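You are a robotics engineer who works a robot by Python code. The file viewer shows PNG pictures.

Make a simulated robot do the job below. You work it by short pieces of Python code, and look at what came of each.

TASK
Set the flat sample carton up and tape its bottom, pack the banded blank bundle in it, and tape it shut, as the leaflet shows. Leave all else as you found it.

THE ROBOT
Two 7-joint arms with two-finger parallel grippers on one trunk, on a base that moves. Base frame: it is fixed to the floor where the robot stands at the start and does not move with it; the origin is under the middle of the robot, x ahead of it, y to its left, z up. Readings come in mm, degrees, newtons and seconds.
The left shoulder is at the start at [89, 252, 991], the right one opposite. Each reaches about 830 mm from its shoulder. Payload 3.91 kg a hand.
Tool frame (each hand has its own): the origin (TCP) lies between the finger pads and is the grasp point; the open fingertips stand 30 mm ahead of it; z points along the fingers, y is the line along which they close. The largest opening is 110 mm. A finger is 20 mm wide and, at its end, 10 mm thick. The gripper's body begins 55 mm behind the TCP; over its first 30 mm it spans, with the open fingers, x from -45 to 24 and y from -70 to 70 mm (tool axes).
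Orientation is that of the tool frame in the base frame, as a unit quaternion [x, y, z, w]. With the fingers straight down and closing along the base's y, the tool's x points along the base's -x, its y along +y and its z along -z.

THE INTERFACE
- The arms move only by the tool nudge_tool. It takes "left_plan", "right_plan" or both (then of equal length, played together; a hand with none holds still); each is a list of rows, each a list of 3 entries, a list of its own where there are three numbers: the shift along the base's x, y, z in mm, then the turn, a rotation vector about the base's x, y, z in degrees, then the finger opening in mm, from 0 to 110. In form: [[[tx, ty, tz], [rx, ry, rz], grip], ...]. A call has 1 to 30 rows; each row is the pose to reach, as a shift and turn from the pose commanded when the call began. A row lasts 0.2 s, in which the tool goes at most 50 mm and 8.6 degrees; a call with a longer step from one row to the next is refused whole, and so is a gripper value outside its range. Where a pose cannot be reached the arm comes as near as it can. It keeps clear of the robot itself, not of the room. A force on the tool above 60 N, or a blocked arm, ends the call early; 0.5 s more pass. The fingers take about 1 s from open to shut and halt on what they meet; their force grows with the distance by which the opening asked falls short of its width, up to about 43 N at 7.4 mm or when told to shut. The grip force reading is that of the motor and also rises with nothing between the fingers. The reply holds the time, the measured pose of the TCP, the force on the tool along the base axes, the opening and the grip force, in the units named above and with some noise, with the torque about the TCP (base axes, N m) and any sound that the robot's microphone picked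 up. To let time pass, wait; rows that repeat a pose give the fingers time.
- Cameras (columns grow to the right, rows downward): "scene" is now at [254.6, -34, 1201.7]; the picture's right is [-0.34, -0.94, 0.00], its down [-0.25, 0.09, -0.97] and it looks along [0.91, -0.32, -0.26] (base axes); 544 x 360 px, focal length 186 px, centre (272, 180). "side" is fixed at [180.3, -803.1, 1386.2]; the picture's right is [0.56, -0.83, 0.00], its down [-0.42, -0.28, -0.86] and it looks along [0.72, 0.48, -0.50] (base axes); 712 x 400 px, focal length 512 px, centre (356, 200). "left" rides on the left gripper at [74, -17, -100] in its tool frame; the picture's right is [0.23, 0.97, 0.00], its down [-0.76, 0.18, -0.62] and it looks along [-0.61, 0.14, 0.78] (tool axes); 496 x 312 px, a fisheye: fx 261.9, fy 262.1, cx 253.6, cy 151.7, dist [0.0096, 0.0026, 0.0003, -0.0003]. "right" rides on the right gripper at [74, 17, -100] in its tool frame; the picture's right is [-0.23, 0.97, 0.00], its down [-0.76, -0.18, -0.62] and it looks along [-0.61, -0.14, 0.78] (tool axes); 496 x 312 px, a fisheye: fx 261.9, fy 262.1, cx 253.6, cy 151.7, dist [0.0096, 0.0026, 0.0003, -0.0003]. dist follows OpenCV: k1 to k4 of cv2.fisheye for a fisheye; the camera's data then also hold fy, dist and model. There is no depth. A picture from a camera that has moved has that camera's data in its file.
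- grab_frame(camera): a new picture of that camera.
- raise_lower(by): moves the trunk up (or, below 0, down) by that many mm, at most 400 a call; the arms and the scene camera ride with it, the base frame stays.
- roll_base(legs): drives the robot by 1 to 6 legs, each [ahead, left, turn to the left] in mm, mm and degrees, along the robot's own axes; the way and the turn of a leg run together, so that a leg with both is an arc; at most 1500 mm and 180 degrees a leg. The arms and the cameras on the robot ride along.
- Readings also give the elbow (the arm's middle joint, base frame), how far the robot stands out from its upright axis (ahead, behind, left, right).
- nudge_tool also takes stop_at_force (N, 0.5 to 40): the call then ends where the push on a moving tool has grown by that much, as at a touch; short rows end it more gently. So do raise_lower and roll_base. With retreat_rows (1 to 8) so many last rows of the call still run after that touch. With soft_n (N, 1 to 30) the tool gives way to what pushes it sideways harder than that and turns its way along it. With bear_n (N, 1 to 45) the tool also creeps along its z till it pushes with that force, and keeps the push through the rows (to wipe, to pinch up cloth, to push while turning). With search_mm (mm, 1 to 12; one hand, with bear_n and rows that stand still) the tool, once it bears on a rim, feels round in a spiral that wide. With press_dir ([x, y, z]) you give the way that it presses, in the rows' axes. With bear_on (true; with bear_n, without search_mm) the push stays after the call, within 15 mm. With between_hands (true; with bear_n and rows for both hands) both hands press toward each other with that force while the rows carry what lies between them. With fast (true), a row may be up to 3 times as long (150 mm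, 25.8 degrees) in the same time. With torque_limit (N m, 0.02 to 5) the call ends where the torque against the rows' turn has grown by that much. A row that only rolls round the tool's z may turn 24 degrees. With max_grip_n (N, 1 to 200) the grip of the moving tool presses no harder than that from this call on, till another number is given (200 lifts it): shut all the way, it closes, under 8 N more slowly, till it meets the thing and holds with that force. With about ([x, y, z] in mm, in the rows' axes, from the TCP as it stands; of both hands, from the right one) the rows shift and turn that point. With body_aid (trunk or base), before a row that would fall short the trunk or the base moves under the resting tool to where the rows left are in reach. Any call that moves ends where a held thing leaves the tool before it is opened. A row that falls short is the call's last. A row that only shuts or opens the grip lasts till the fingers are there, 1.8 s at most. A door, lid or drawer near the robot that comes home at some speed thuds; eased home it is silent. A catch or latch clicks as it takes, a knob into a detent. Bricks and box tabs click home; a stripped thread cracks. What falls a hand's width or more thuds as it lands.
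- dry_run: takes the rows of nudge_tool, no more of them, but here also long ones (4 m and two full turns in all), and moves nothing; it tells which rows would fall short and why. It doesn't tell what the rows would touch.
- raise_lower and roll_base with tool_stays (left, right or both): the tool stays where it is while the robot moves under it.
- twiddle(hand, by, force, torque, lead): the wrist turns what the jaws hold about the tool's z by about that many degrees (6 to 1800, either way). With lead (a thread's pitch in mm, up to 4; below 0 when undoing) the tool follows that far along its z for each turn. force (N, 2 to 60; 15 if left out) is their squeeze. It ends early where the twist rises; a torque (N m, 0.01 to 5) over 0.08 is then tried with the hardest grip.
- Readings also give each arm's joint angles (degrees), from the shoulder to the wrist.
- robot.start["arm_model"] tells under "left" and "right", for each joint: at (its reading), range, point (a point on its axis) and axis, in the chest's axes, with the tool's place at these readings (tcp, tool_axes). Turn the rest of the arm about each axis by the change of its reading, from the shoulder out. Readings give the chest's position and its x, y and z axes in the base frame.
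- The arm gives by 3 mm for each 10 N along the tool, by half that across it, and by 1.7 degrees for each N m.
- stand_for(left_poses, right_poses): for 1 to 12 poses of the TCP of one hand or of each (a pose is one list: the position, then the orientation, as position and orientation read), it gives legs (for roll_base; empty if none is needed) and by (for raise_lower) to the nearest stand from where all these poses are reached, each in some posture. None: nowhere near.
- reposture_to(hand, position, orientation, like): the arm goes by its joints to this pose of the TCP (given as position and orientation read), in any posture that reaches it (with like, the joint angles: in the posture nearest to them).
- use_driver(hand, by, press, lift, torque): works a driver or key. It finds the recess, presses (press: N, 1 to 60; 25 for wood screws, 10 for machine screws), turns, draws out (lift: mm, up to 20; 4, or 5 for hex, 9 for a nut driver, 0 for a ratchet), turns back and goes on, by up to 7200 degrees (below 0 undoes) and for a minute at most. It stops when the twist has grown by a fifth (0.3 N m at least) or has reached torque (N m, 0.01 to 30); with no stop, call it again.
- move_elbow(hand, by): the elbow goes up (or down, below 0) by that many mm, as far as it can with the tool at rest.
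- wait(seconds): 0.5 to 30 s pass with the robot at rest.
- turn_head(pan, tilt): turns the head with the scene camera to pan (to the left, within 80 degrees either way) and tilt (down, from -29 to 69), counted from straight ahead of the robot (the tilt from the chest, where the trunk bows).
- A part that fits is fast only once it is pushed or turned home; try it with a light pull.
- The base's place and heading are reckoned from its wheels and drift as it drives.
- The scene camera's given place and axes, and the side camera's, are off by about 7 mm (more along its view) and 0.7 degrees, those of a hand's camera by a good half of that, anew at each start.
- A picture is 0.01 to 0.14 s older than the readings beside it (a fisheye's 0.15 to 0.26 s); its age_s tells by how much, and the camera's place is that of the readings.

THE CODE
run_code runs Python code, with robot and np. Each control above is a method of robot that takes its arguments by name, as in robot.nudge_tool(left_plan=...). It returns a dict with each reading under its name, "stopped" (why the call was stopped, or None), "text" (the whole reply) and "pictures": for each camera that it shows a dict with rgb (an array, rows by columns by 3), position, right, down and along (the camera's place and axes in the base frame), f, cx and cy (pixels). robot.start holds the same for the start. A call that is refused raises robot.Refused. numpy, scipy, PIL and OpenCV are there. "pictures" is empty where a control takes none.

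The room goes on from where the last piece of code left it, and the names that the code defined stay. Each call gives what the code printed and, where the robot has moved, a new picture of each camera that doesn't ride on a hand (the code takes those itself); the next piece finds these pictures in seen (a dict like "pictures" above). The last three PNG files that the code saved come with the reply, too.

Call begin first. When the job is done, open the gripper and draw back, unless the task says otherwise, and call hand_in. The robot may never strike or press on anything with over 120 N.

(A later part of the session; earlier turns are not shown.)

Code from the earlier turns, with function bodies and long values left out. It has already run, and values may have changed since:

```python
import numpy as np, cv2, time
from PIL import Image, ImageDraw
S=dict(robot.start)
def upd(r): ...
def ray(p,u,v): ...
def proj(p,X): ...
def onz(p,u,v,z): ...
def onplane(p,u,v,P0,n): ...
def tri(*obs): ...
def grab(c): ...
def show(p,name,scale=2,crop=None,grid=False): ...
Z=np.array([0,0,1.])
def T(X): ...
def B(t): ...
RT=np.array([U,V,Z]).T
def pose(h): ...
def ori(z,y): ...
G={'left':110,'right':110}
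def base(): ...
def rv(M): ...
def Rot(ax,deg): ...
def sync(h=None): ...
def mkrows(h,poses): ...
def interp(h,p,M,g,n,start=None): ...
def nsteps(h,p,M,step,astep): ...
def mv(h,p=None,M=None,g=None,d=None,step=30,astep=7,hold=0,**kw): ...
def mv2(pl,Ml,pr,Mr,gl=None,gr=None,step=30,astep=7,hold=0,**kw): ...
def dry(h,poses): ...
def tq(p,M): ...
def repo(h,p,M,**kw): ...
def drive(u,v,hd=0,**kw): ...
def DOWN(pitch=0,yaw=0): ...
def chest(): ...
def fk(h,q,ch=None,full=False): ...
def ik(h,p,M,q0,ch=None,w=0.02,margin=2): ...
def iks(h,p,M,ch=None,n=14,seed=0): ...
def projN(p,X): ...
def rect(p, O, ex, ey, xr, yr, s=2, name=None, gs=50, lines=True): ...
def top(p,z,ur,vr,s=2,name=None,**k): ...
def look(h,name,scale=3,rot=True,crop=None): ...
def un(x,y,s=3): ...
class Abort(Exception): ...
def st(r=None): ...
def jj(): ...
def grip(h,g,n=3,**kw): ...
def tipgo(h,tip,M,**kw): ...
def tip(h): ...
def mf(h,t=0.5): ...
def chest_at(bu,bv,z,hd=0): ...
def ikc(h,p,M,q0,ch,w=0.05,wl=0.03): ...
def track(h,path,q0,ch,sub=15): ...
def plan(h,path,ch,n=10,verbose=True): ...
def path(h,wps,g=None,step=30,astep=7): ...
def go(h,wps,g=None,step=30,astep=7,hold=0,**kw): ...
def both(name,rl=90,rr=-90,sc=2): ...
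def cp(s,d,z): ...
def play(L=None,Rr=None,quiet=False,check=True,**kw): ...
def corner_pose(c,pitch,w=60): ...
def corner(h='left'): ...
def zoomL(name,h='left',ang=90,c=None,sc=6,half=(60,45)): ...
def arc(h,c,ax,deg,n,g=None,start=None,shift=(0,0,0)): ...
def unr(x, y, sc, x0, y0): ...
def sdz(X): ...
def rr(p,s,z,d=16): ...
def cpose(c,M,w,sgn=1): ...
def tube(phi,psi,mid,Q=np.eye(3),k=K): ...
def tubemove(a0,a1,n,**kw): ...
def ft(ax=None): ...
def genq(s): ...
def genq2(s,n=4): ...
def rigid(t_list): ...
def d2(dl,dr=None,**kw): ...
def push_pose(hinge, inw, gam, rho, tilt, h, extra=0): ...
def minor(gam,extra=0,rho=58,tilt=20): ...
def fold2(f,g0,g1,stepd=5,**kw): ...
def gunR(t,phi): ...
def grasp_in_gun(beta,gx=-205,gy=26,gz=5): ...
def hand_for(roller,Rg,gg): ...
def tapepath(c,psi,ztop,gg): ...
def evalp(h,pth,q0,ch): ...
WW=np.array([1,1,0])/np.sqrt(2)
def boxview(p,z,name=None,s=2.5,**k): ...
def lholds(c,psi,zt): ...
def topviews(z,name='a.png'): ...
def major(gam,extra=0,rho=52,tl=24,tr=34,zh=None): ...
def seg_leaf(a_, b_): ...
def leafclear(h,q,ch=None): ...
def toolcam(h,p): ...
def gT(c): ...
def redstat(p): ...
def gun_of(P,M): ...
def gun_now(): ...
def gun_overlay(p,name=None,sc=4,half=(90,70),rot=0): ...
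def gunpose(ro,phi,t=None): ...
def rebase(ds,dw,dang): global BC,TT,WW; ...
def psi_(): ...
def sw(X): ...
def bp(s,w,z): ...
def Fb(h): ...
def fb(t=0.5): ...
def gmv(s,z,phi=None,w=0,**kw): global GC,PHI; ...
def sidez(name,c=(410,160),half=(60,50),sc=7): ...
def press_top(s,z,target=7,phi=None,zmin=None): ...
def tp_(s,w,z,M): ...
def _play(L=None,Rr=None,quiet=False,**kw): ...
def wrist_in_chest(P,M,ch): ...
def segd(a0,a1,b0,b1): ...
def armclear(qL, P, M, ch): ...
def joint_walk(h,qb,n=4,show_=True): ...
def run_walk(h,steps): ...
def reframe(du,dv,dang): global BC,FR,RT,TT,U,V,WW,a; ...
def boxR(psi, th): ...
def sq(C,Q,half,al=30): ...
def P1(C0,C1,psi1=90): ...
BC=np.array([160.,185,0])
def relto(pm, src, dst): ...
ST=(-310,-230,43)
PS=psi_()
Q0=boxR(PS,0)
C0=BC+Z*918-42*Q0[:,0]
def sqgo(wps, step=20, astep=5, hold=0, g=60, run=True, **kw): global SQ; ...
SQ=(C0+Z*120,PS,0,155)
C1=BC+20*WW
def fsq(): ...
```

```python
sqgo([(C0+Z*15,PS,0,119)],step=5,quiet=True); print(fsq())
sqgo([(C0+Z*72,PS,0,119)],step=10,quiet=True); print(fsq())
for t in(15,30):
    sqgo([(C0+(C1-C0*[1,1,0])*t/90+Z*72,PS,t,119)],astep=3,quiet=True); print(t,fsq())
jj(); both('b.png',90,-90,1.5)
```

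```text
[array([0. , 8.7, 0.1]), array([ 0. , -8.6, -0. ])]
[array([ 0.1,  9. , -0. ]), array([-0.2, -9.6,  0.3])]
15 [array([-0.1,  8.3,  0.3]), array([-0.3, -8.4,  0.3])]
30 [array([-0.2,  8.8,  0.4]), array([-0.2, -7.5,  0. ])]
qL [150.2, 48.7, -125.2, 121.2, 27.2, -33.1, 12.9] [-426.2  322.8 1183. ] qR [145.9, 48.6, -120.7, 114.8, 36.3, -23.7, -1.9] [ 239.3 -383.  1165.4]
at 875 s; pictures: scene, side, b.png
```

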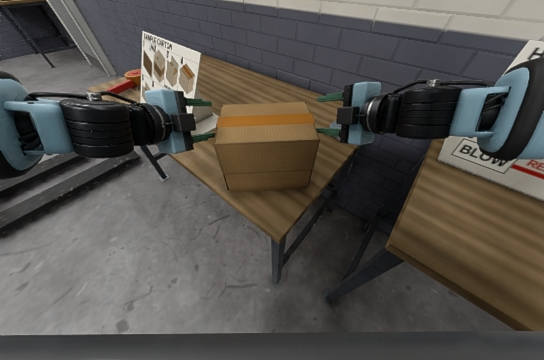

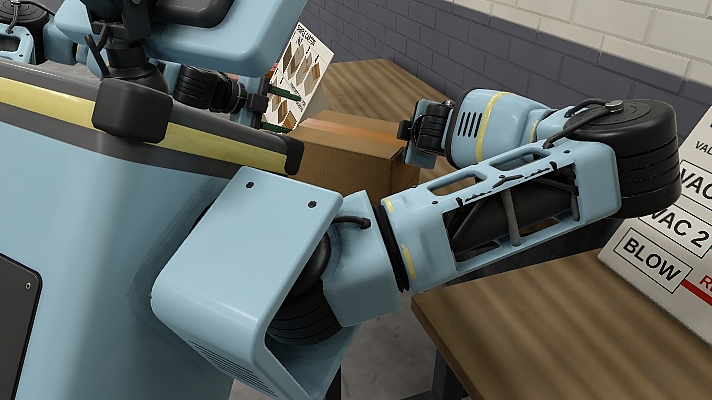

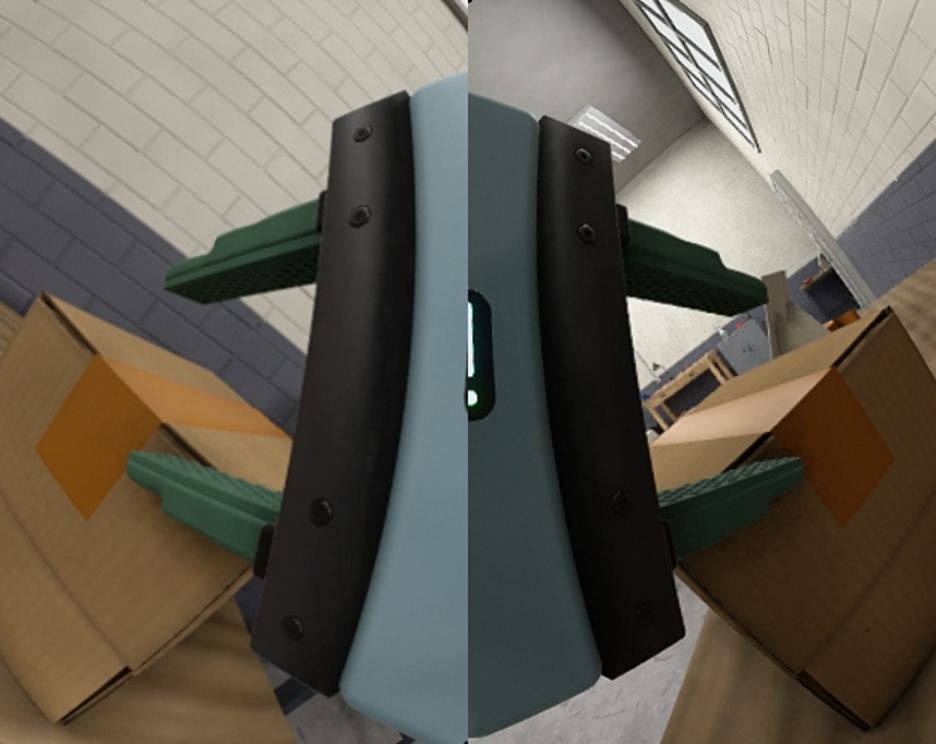

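```python
sqgo([(SQ[0],PS,30,135)],step=8,quiet=True,check=False)
sqgo([(C0-Z*2,PS,0,135)],quiet=True)
for hf in (126,123,121):
    sqgo([(C0-Z*2,PS,0,hf)],step=5,quiet=True,check=False); print(hf,fsq())
def between(shift,turn,n,bear=10,hold=0,mid=None,**kw):
    mid=SQ[0] if mid is None else mid
    ab=RT@(mid-pose('right')[0]); rows=[[(RT@np.array(shift,float)*i/n).tolist(),(RT@np.array(turn,float)*i/n).tolist(),G['right']] for i in range(1,n+1)]; rows+=[rows[-1]]*hold
    r=upd(robot.nudge_tool(left_plan=rows,right_plan=rows,between_hands=True,bear_n=bear,about=ab.tolist(),**kw)); sync(); st(r); return r
p0=gT('left')
r=between([0,0,0],[0,0,0],4,bear=12)
r=between([0,0,20],[0,0,0],2,bear=12); p1=gT('left'); s1=gT('scene'); print(fsq()); p2=gT('left'); s2=gT('scene')
W=Image.new('RGB',(936,496))
for i,p in enumerate((p0,p1,p2)): W.paste(Image.fromarray(p['rgb']).rotate(90,expand=True),(312*i,0))
W.resize((1404,744)).save('a.png')
```

```text
126 [array([0.3, 0. , 0.1]), array([-0.1, -0.2, -0.1])]
123 [array([0.8, 1.9, 0.1]), array([-0.3, -2.8,  0.2])]
121 [array([-0.3,  6.6,  0.3]), array([ 0.2, -6.3,  0.1])]
  >> left_mean force: [-2.53, 9.98, -0.1]
  >> right_mean force: [2.74, -9.43, -0.27]
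  >> stops so far: 3
L [  5.9 262.1 914.4] z [0.95, 0.3, -0.0] y [0.0, 0.0, 1.0] F [-9.7  8.7  0.9] w 60.0 g 0.1
R [216.6  58.8 915.1] z [0.25, 0.97, 0.0] y [0.0, 0.0, -1.0] F [ 9.8 -8.8  0.2] w 59.9 g 0.1
  >> stops so far: 3
L [  5.8 260.9 933.9] z [0.95, 0.3, -0.0] y [0.0, -0.0, 1.0] F [-9.3  7.8  0.2] w 60.0 g 0.1
R [216.8  59.2 934.9] z [0.25, 0.97, -0.0] y [0.01, -0.01, -1.0] F [ 8.6 -9.   0.4] w 59.9 g 0.1
[array([ 0.1, 11.7,  0.4]), array([ -0.5, -12. ,   0.1])]
at 884 s; pictures: scene, side, a.png
```

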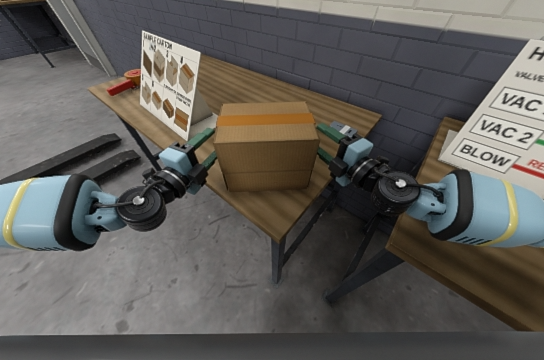

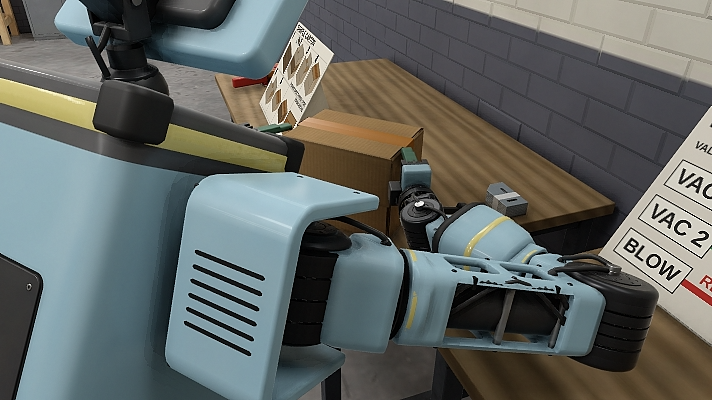

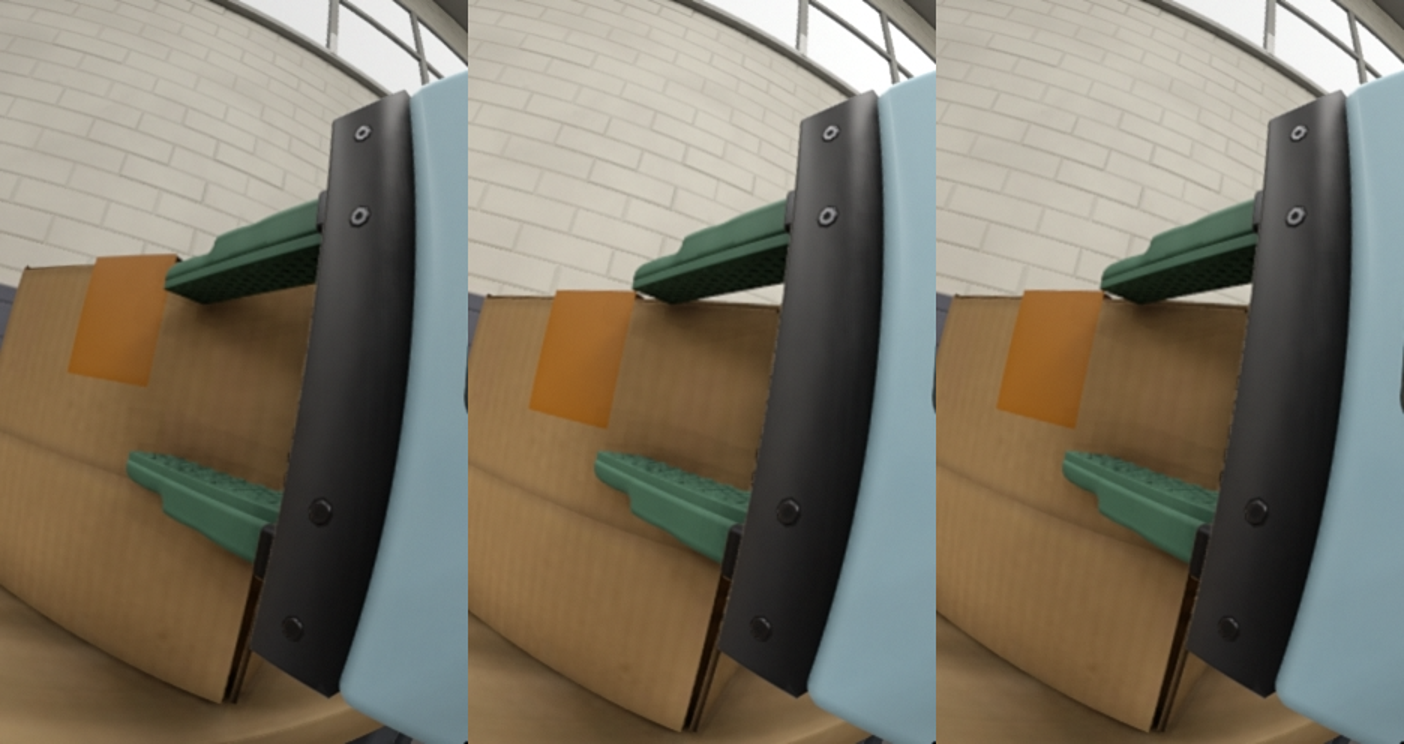

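```python
print(S['left_torque'],S['right_torque'])
l,r_=sq(C0+Z*18,Q0,118.5); mv2(*l,*r_,quiet=True,check=False); SQ=(C0+Z*18,PS,0,118.5); print(fsq())
r=sqgo([(C0-Z*4,PS,0,118.5)],step=5,check=False,stop_at_force=1.8); print(r['text'][:200]); ft()
```

```text
[0.16, 0.04, 0.24] [-0.38, -0.09, -0.28]
[array([ 0.1, 18. ,  0.1]), array([ -0.3, -18. ,  -0.9])]
STOPPED: stopped in row 2 (right hand): the force on the tool changed by as much as was asked; the commanded pose now l
  >> stops so far: 3
L [  6.  264.6 934.5] z [0.95, 0.3, -0.0] y [0.01, -0.01, 1.0] F [-1.7  0.9 -0.2] w 60.0 g 0.0
R [217.5  59.  934. ] z [0.25, 0.97, -0.0] y [0.01, -0.01, -1.0] F [ 1.3 -1.9 -0.8] w 59.8 g 0.1
clock: 886.4
left_position: [982.0, -63.6, 934.5]
left_orientation: [0.56, 0.434, 0.438, 0.553]
left_wrist_force: [-1.0, 1.7, -0.2]
left_torque: [0.03, 0.03, 0.04]
left_width: 60.0
left_grip_force: 0.
l [-1.7  1.2 -0.1] [0.03, 0.07, 0.05] r [ 1.2 -0.8  0.3] [-0.05, -0.05, -0.05]
at 887 s; pictures: scene, side
```

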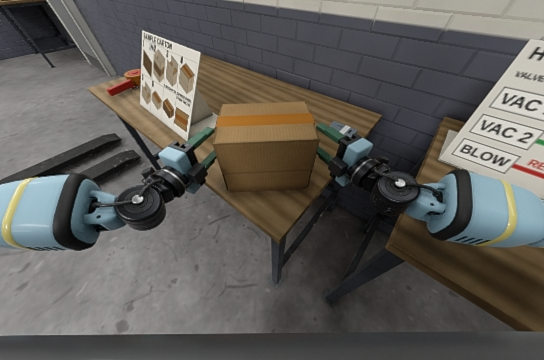

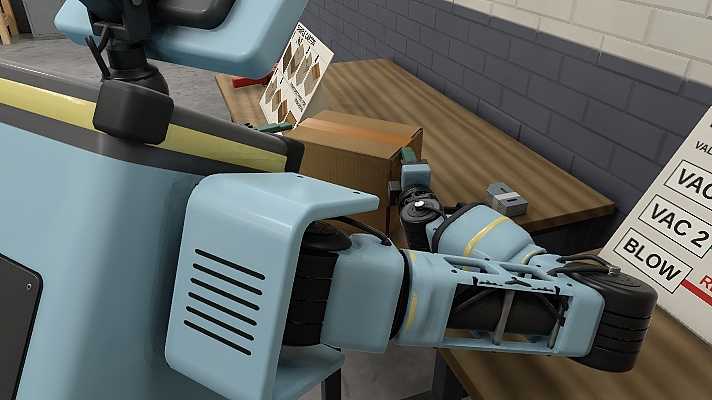

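```python
sync(); l,r_=sq(C0+Z*18,Q0,150); mv2(*l,*r_,quiet=True,check=False)
sq_side=sq
AL=35; GO=110
def sq(C,Q,half,al=None):
    al=np.radians(AL if al is None else al); out=[]
    for sg in(1,-1):
        z=np.array([np.cos(al),-sg*np.sin(al),0]); o=np.array([np.sin(al),sg*np.cos(al),0]); x=np.array([0,0,-1.]); M=np.array([x,np.cross(z,x),z]).T
        p=np.array([0,sg*half,0])-30*z-GO/2*o
        out.append((np.array(C,float)+Q@p,Q@M))
    return out
# back off first, then roll
f_=Q0[:,0]
l,r_=sq_side(C0+Z*18-70*f_,Q0,175); mv2(*l,*r_,quiet=True)
C0=BC+Z*908-38*f_
l,r_=sq(C0-75*f_+Z*20,Q0,165); print(l[0],r_[0])
try: mv2(*l,*r_,gl=110,gr=110)
except Abort as e: print(e)
jj(); SQ=(C0-75*f_+Z*20,PS,0,165)
pl=gT('left'); pr=gT('right'); both('b.png',180,180,1.5)
```

```text
[-61.5 178.2 928. ] [137.3 -10.8 928. ]
  >> stops so far: 3
L [-60.6 177.2 928.1] z [0.98, 0.2, 0.01] y [-0.2, 0.98, -0.0] F [-0.2  0.2  0.7] w 109.9 g 0.0
R [137.1  -9.7 927.9] z [0.15, 0.99, -0.0] y [-0.99, 0.15, 0.01] F [-0.  -0.4  0. ] w 109.9 g 0.1
qL [91.7, 60.9, -95.1, 141.1, -39.5, -52.4, 99.8] [-490.9  316.7  983. ] qR [69.9, 62.5, -66.5, 135.8, -32.9, -29.8, 91.4] [ 199.6 -494.3  948.6]
at 892 s; pictures: scene, side, b.png
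```

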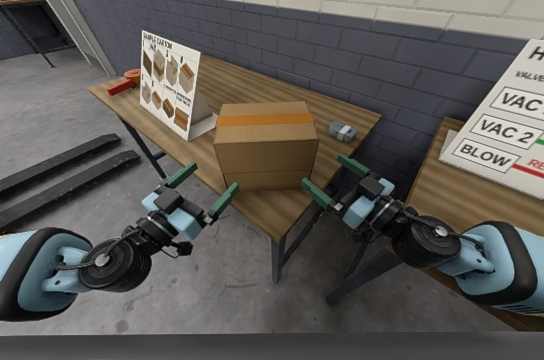

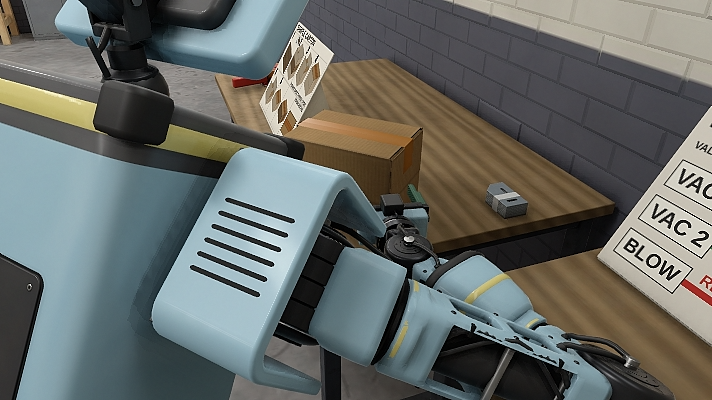

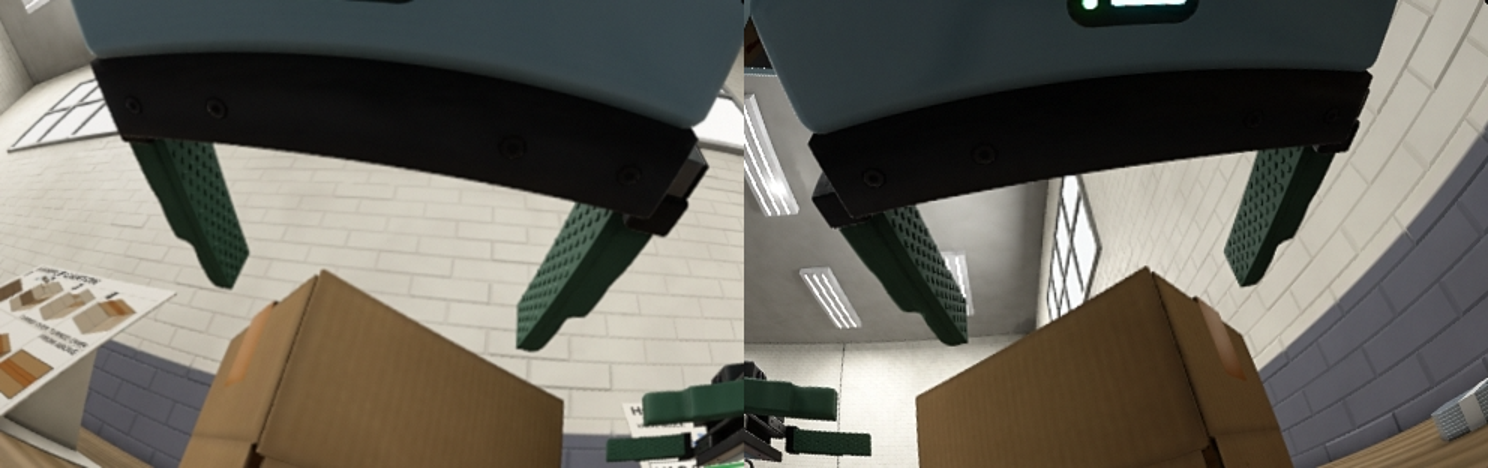

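```python
_sqgo=sqgo
def sqgo(wps,**kw): kw.setdefault('g',GO); return _sqgo(wps,**kw)
sqgo([(C0-50*f_,PS,0,140),(C0,PS,0,134)],quiet=True); print(fsq())
for hf in (127,124,122,120.5,119,117.5,116,114.5):
    sqgo([(C0,PS,0,hf)],step=5,quiet=True,check=False); f=fsq(); print(hf,f)
    if (f[0][1]-f[1][1])/2>7: break
p0=gT('left')
sqgo([(C0+Z*15,PS,0,hf)],step=5,quiet=True); p1=gT('left'); print(fsq()); upd(robot.wait(seconds=2)); p2=gT('left'); print(fsq()); jj()
W=Image.new('RGB',(1488,312))
for i,p in enumerate((p0,p1,p2)): W.paste(Image.fromarray(p['rgb']).rotate(180),(496*i,0))
W.save('a.png')
```

```text
[array([ 0.1,  0.3, -0.2]), array([-0. , -0. ,  0.2])]
127 [array([0.1, 0.1, 0.2]), array([-0.1,  0.1,  0.2])]
124 [array([-0.1,  0.8,  0.3]), array([-0. , -0.9, -0.1])]
122 [array([-0.9,  3.9,  1. ]), array([ 0.7, -4. ,  0.6])]
120.5 [array([-0.4,  6.1,  1.6]), array([ 0.4, -5.4, -0.8])]
119 [array([0.1, 8.6, 2.2]), array([-0.4, -9.1, -0.7])]
[array([ 0. ,  8.1, -0.4]), array([ 0.1, -8.2, -0.8])]
[array([-0.1,  8.2, -1.3]), array([ 0.4, -8.1, -0.9])]
qL [96.0, 49.0, -93.2, 126.3, -33.3, -50.1, 100.2] [-422.2  320.6  975.1] qR [80.2, 48.8, -71.9, 121.7, -26.3, -30.5, 86.9] [ 210.7 -409.9  929.9]
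at 904 s; pictures: scene, side, a.png
```

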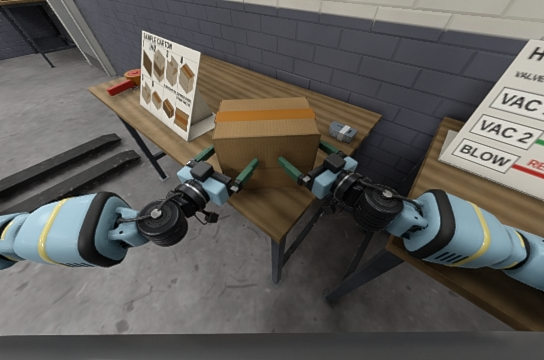

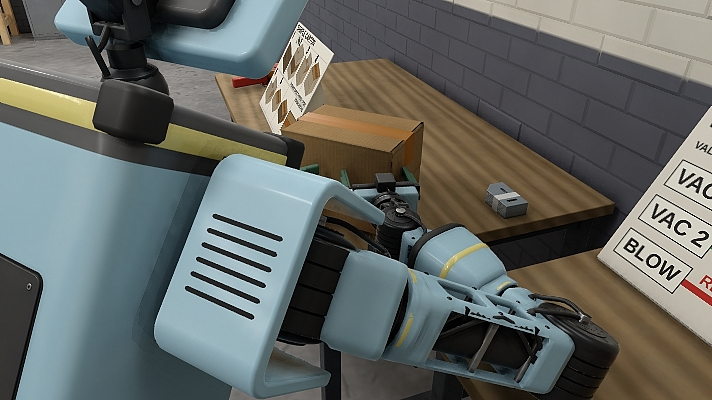

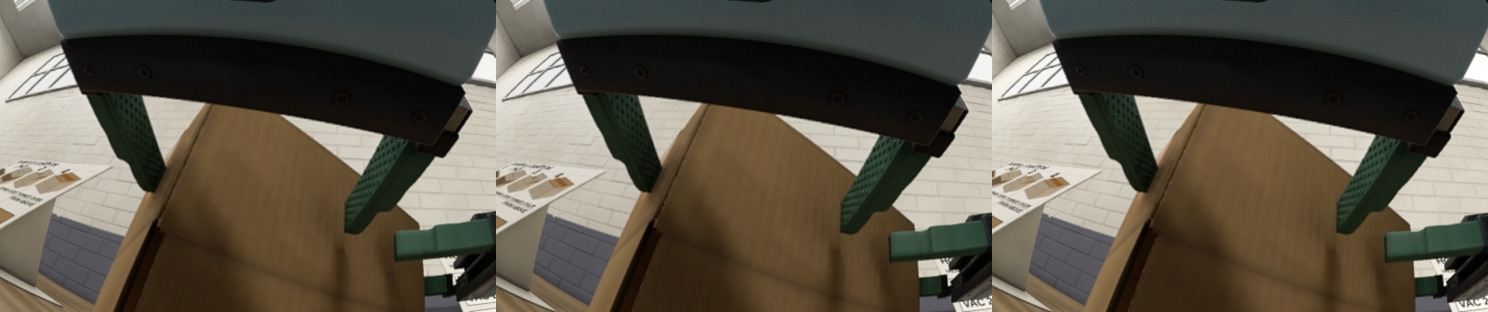

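```python
HF=118.5; C1=BC+25*f_; Ca=np.r_[C0[:2],975]; Cb=np.r_[C1[:2],975]
print(sqgo([(Ca,PS,0,HF),(Cb,PS,90,HF),(np.r_[C1[:2],904],PS,90,HF)],run=False))
sqgo([(Ca,PS,0,HF)],step=10,quiet=True); print(fsq())
for t in(15,30,45):
    sqgo([(Ca+(Cb-Ca)*t/90,PS,t,HF)],astep=3,quiet=True); f=fsq(); print(t,f)
    if (f[0][1]-f[1][1])/2<4: break
jj(); both('b.png',180,180,1.5)
```

```text
every row is in reach
[array([ 0.2,  9.1, -0.7]), array([ 0.1, -9. , -0.6])]
15 [array([-0.1,  8.1, -1.1]), array([ 0.4, -8.2, -0.7])]
30 [array([-0.1,  9.3, -0.4]), array([-0. , -8.9, -0.7])]
45 [array([-0.4,  9.4, -0.7]), array([-0.4, -9.4, -0.6])]
qL [133.1, 45.7, -98.0, 114.0, 63.2, -42.1, 73.9] [-389.3  328.  1134.5] qR [129.1, 44.2, -93.9, 107.6, 75.6, -39.0, 55.6] [ 249.9 -346.8 1121.2]
at 912 s; pictures: scene, side, b.png
```

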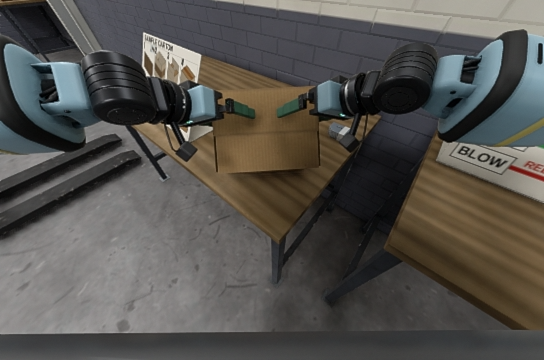

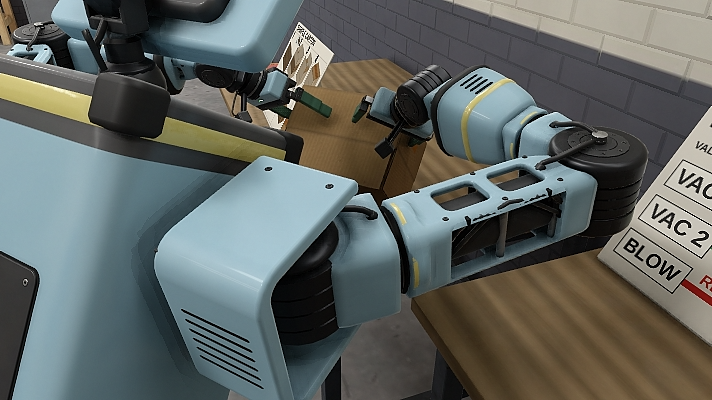

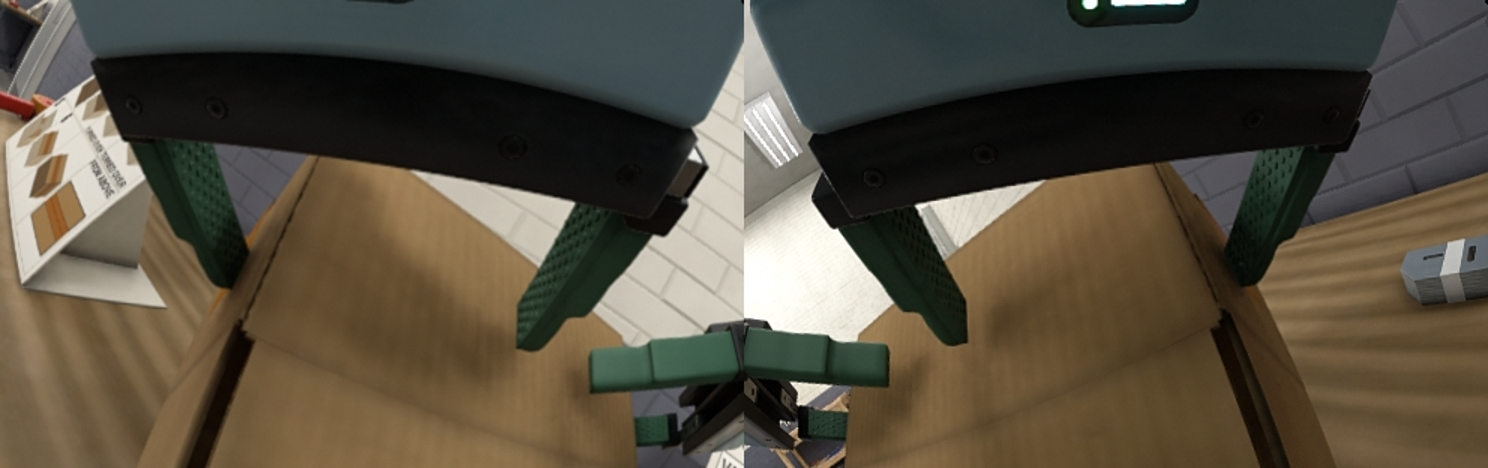

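```python
for t in(60,75,90):
    sqgo([(Ca+(Cb-Ca)*t/90,PS,t,HF)],astep=3,quiet=True); f=fsq(); print(t,f)
    if (f[0][1]-f[1][1])/2<4: raise Abort('weak')
sqgo([(np.r_[C1[:2],915],PS,90,HF)],step=12,quiet=True); print(fsq())
for z in (909,906,904,902,900):
    sqgo([(np.r_[C1[:2],z],PS,90,HF)],step=3,quiet=True,check=False); f=fsq(); print(z,f)
    if f[0][2]+f[1][2]>0: break
jj(); both('b.png',180,180,1.5)
```

```text
60 [array([ 0.5, 10.5, -0.2]), array([ -0.2, -10.3,  -0.7])]
75 [array([ 0.2,  9.8, -0.7]), array([  0. , -10.1,  -0.6])]
90 [array([ 0.4,  9.8, -0.4]), array([-0. , -9.3, -0.4])]
[array([ 0.1,  8.5, -0.6]), array([-0.1, -8.3, -0.7])]
909 [array([-1. ,  8.5,  4.1]), array([-0.2, -8.9, -0.3])]
qL [125.8, 25.4, -92.0, 61.7, 120.7, -71.0, 36.2] [-271.7  297.8 1109.6] qR [124.0, 17.6, -88.8, 49.0, 121.1, -78.0, 26.0] [ 204.4 -202.  1103.3]
at 921 s; pictures: scene, side, b.png
```

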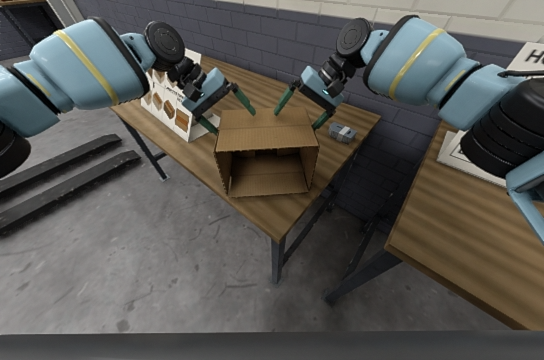

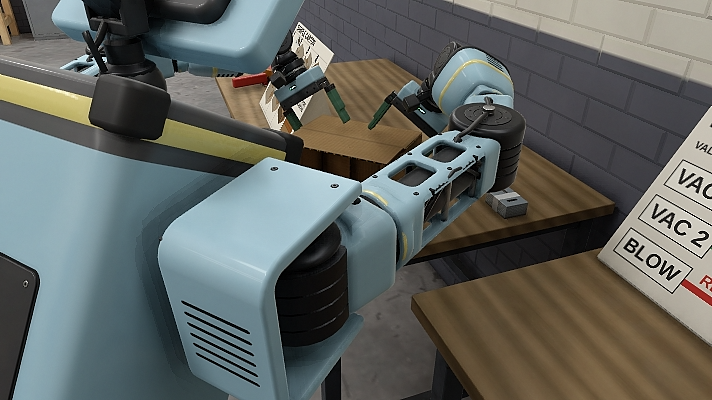

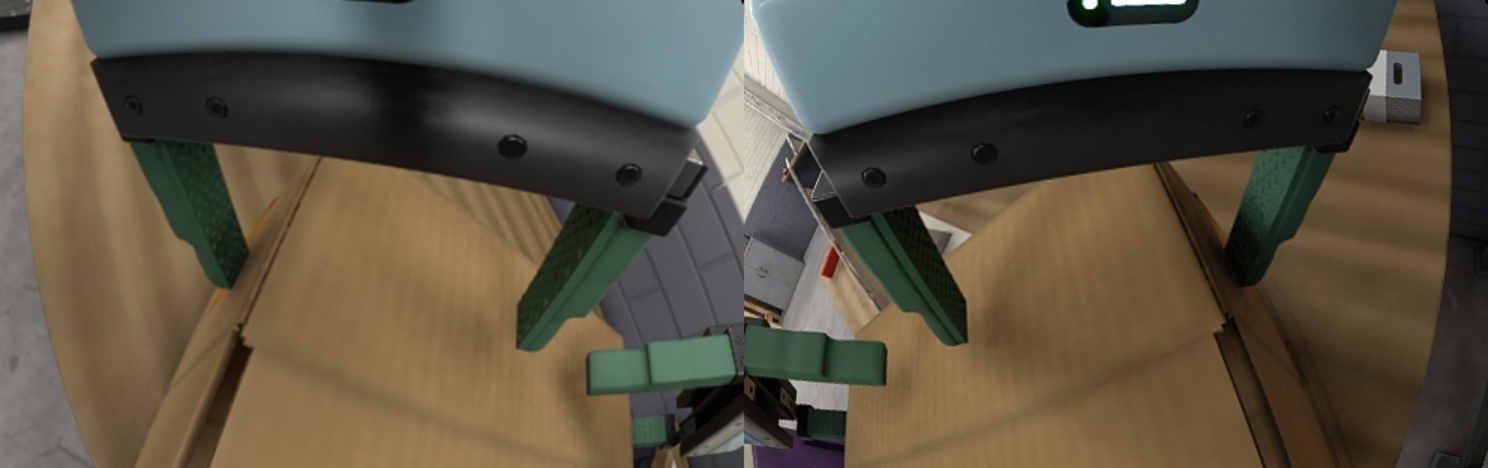

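```python
sqgo([(np.r_[C1[:2],908],PS,90,HF),(np.r_[C1[:2],908],PS,90,128)],step=3,quiet=True,check=False)
sqgo([(np.r_[C1[:2],1010],PS,90,140)],quiet=True)
sq_pad=sq
def sq(C,Q,half,al=None):
    M=DOWN(90,0); return [(np.array(C,float)+Q@np.array([0,sg*half,0]),Q@M) for sg in(1,-1)]
GO=50
Cp=BC-150*f_+Z*1030
l,r_=sq(Cp,boxR(PS,45),120); mv2(*l,*r_,gl=50,gr=50,quiet=True); SQ=(Cp,PS,45,120)
sqgo([(BC-165*f_+Z*990,PS,25,120),(BC-160*f_+Z*895,PS,0,120)]); jj()
pl,pr=both('b.png',180,180,1.5); show(gT('scene'),'a.png',4,(150,70,390,250))
```

```text
>> stops so far: 3
L [-42.4 171.1 896.1] z [0.69, 0.73, 0.0] y [-0.73, 0.69, 0.0] F [0.  0.  0.2] w 50.0 g 0.1
R [131.5   8.3 894.2] z [0.69, 0.72, 0.0] y [-0.72, 0.69, 0.0] F [-0.3  0.5  0.7] w 50.0 g 0.0
qL [105.6, 27.2, -119.2, 130.7, -26.9, -115.0, 108.4] [-297.9  296.9 1000.3] qR [115.4, 28.4, -128.9, 130.6, -24.7, -106.3, 117.9] [ 231.2 -267.3 1045.6]
at 929 s; pictures: scene, side, b.png, a.png
```

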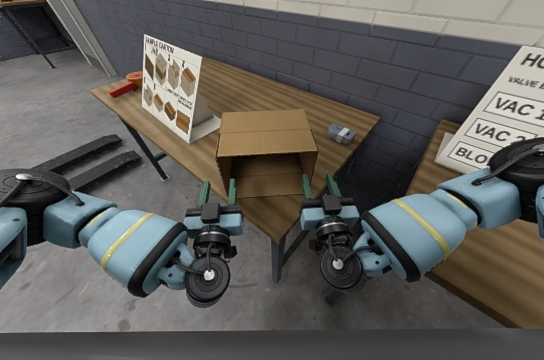

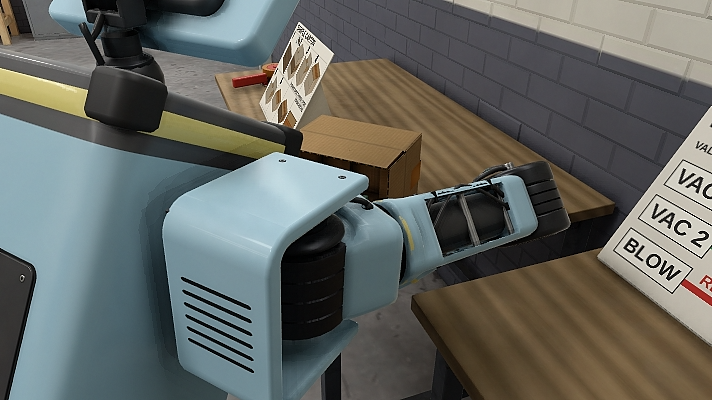

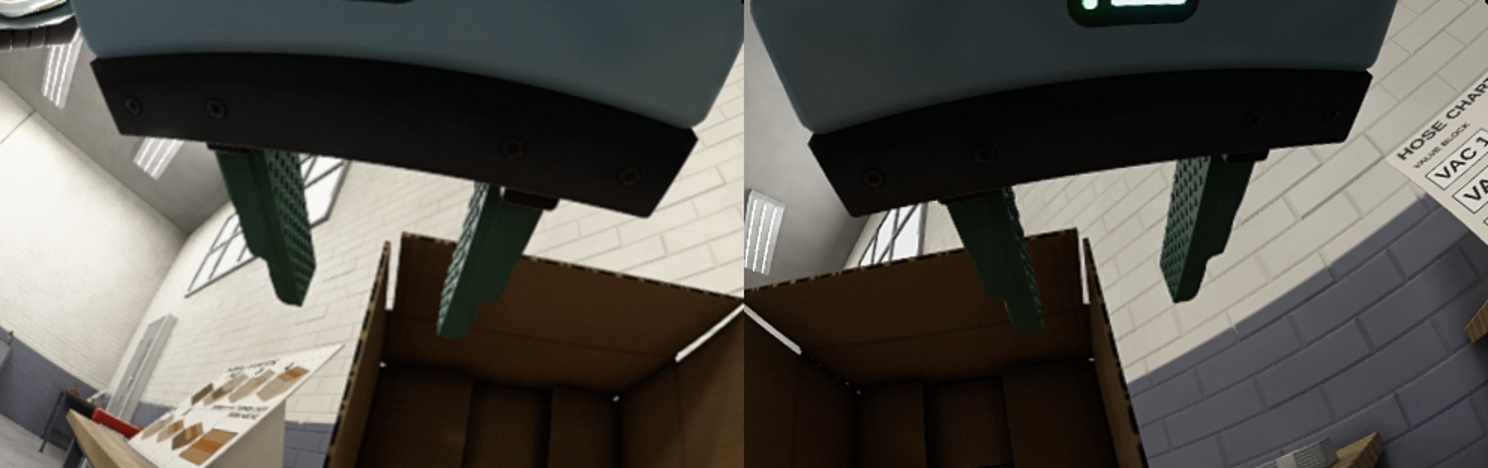

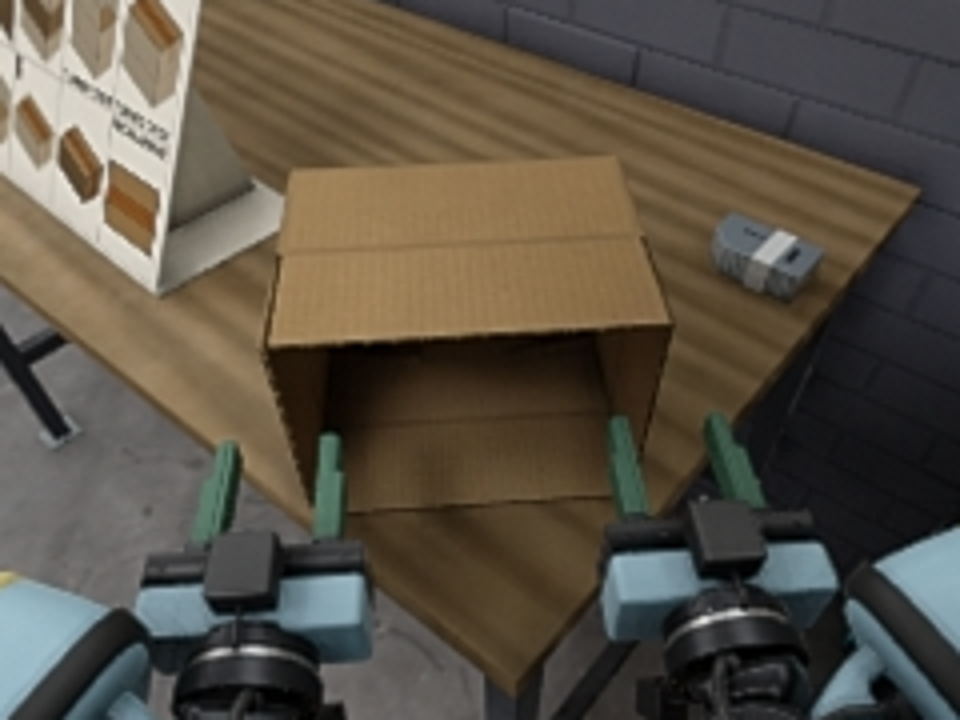

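```python
Cg=BC-84*f_+Z*895
sqgo([(Cg,PS,0,120)],step=12); print(fsq())
GO=0
sqgo([(Cg,PS,0,120)],hold=4,check=False); print(fsq()); jj()
Ce=BC+32*f_   # TCP ends 29 mm beyond the carton's centre
print(sqgo([(Cg+Z*100,PS,0,120),(Ce+Z*1005,PS,90,120),(Ce+Z*950,PS,90,120)],run=False))
pl,pr=both('b.png',180,180,1.5)
```

```text
>> stops so far: 3
L [  9.2 225.9 894.6] z [0.69, 0.73, 0.0] y [-0.73, 0.69, 0.0] F [0.5 0.3 0.5] w 50.0 g 0.0
R [183.9  62.3 895.5] z [0.69, 0.72, 0.0] y [-0.72, 0.69, 0.0] F [-1.1 -0.7  1. ] w 50.0 g 0.1
[array([ 0. , -0.1, -0.1]), array([ 0.4, -0.2,  0.4])]
  >> left_mean force: [-0.35, 1.66, 0.05]
  >> right_mean force: [0.45, -1.93, 0.05]
  >> stops so far: 3
L [  9.2 229.4 894.2] z [0.68, 0.73, 0.0] y [-0.73, 0.68, 0.0] F [-2.5  1.4  0.1] w 2.7 g 42.3
R [185.3  62.8 896. ] z [0.7, 0.72, 0.0] y [-0.72, 0.7, 0.0] F [ 2.5 -2.1 -0.5] w 2.7 g 43.4
[array([-0.1,  2.7,  0. ]), array([-0.1, -3. , -0.2])]
qL [102.6, 31.6, -109.1, 119.7, -25.8, -98.7, 105.9] [-321.3  303.   992.3] qR [112.0, 31.6, -118.7, 118.4, -23.5, -90.6, 114.8] [ 230.6 -283.8 1037.8]
every row is in reach
at 934 s; pictures: scene, side, b.png
```

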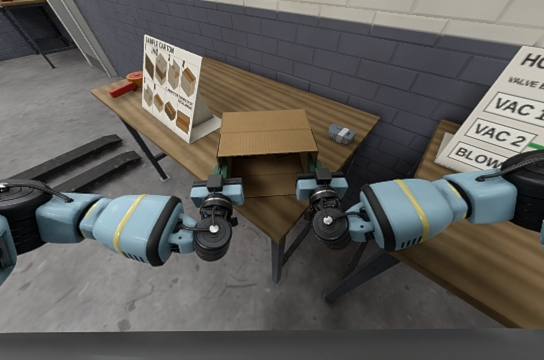

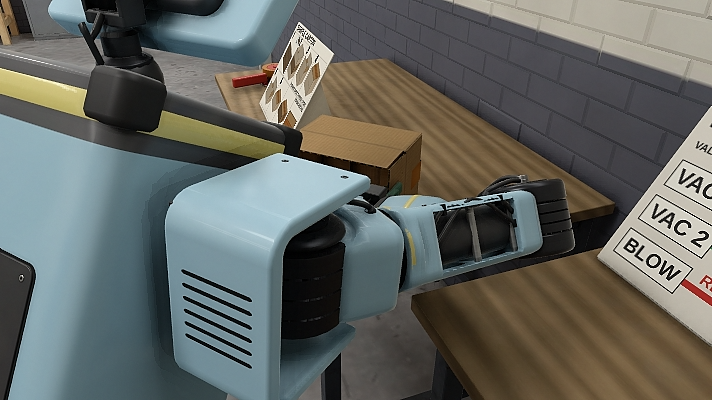

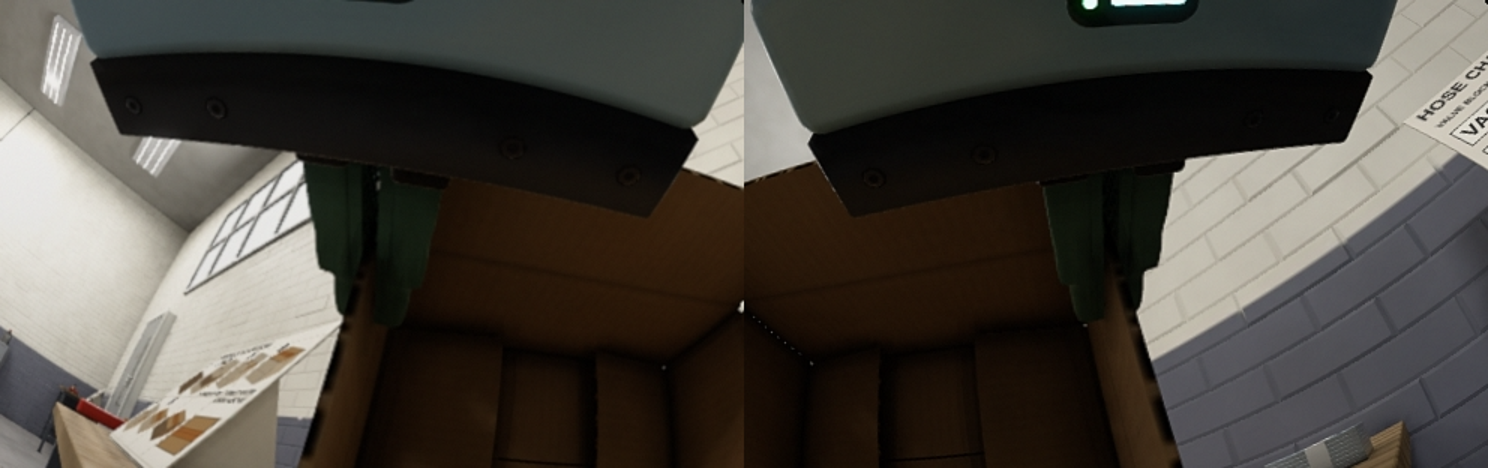

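```python
H=120.7
sqgo([(Cg+Z*20,PS,0,H)],step=7,quiet=True); print(fsq())
sqgo([(Cg+Z*105+15*f_,PS,0,H)],step=15,quiet=True)
Ca=Cg+Z*105+15*f_; Cb=Ce+Z*1005
for t in(30,60,90):
    sqgo([(Ca+(Cb-Ca)*t/90,PS,t,H)],astep=4,quiet=True); print(t,fsq(),S['left_width'],S['right_width'])
sqgo([(Ce+Z*965,PS,90,H)],step=12,quiet=True); print(fsq())
jj(); pl,pr=both('b.png',180,180,1.5)
```

```text
[array([ 0.3,  3.1, -1.1]), array([ 0.3, -3.2,  0.1])]
30 [array([-0.3,  4.5, -0.8]), array([ 0.6, -4.3, -0.5])] 2.7 2.7
60 [array([-0.2,  4.3, -1. ]), array([ 0. , -4. , -0.5])] 2.7 2.7
90 [array([ 0.5,  4. , -0.3]), array([-0. , -4.6, -0.4])] 2.7 2.7
[array([-0.3,  3.2, -0.7]), array([ 0.2, -3.5, -0.6])]
qL [121.8, 11.9, -78.1, 50.3, 82.8, -100.3, 41.5] [-210.7  254.7 1106.4] qR [128.7, 4.9, -97.3, 37.8, 100.1, -92.6, 29.1] [ 155.7 -143.5 1134.6]
at 946 s; pictures: scene, side, b.png
```

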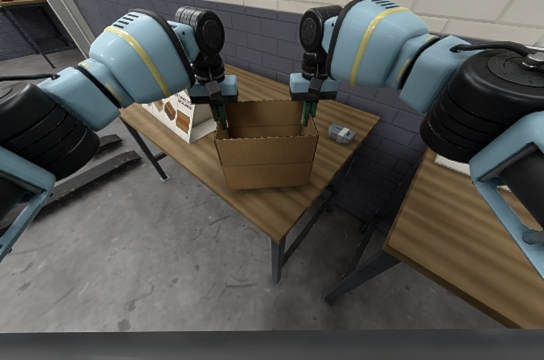

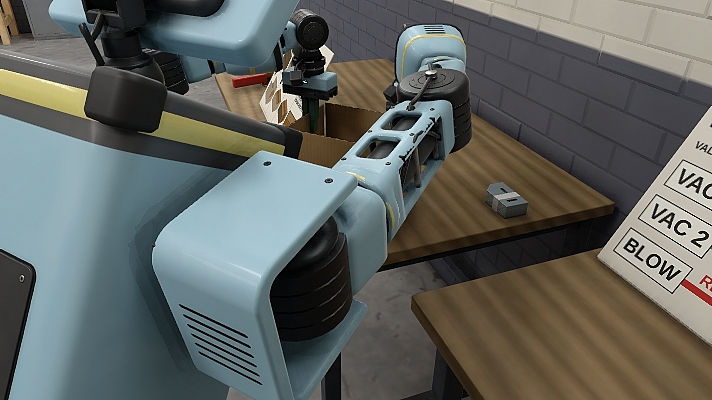

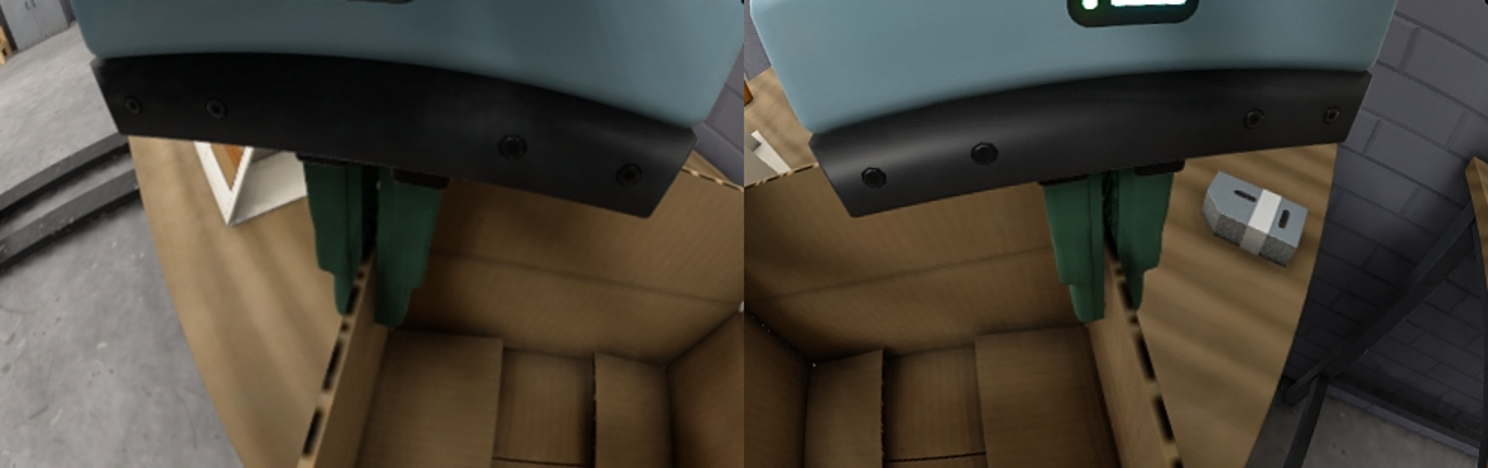

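```python
for z in (958,954,951,949,947,945,943):
    sqgo([(Ce+Z*z,PS,90,H)],step=3,quiet=True,check=False); f=fsq(); print(z,f)
    if f[0][2]+f[1][2]>0: break
GO=40
sqgo([(Ce+Z*z,PS,90,H)],hold=3,check=False,quiet=True)
sqgo([(Ce+Z*1015,PS,90,H)],step=20,quiet=True)
sqgo([(Ce-50*f_+Z*1045,PS,80,H+15)],quiet=True)
pl,pr=topviews(969); both('b.png',180,180,1.5); jj()
```

```text
958 [array([ 0.4,  3.4, -0.7]), array([-0.2, -3.5, -0.6])]
954 [array([-0.2,  4.5, -0.7]), array([-0.1, -4.3, -1. ])]
951 [array([ 0.3,  5. , -0.4]), array([ 0.4, -4.8, -0.1])]
949 [array([1.2, 5.2, 1.6]), array([-0.7, -5. ,  2.2])]
qL [128.0, 24.1, -75.8, 77.9, 84.1, -102.6, 56.5] [-269.2  294.5 1135.4] qR [138.9, 21.3, -94.9, 71.3, 98.2, -89.8, 46.4] [ 206.5 -230.2 1183.5]
at 955 s; pictures: scene, side, a.png, b.png
```

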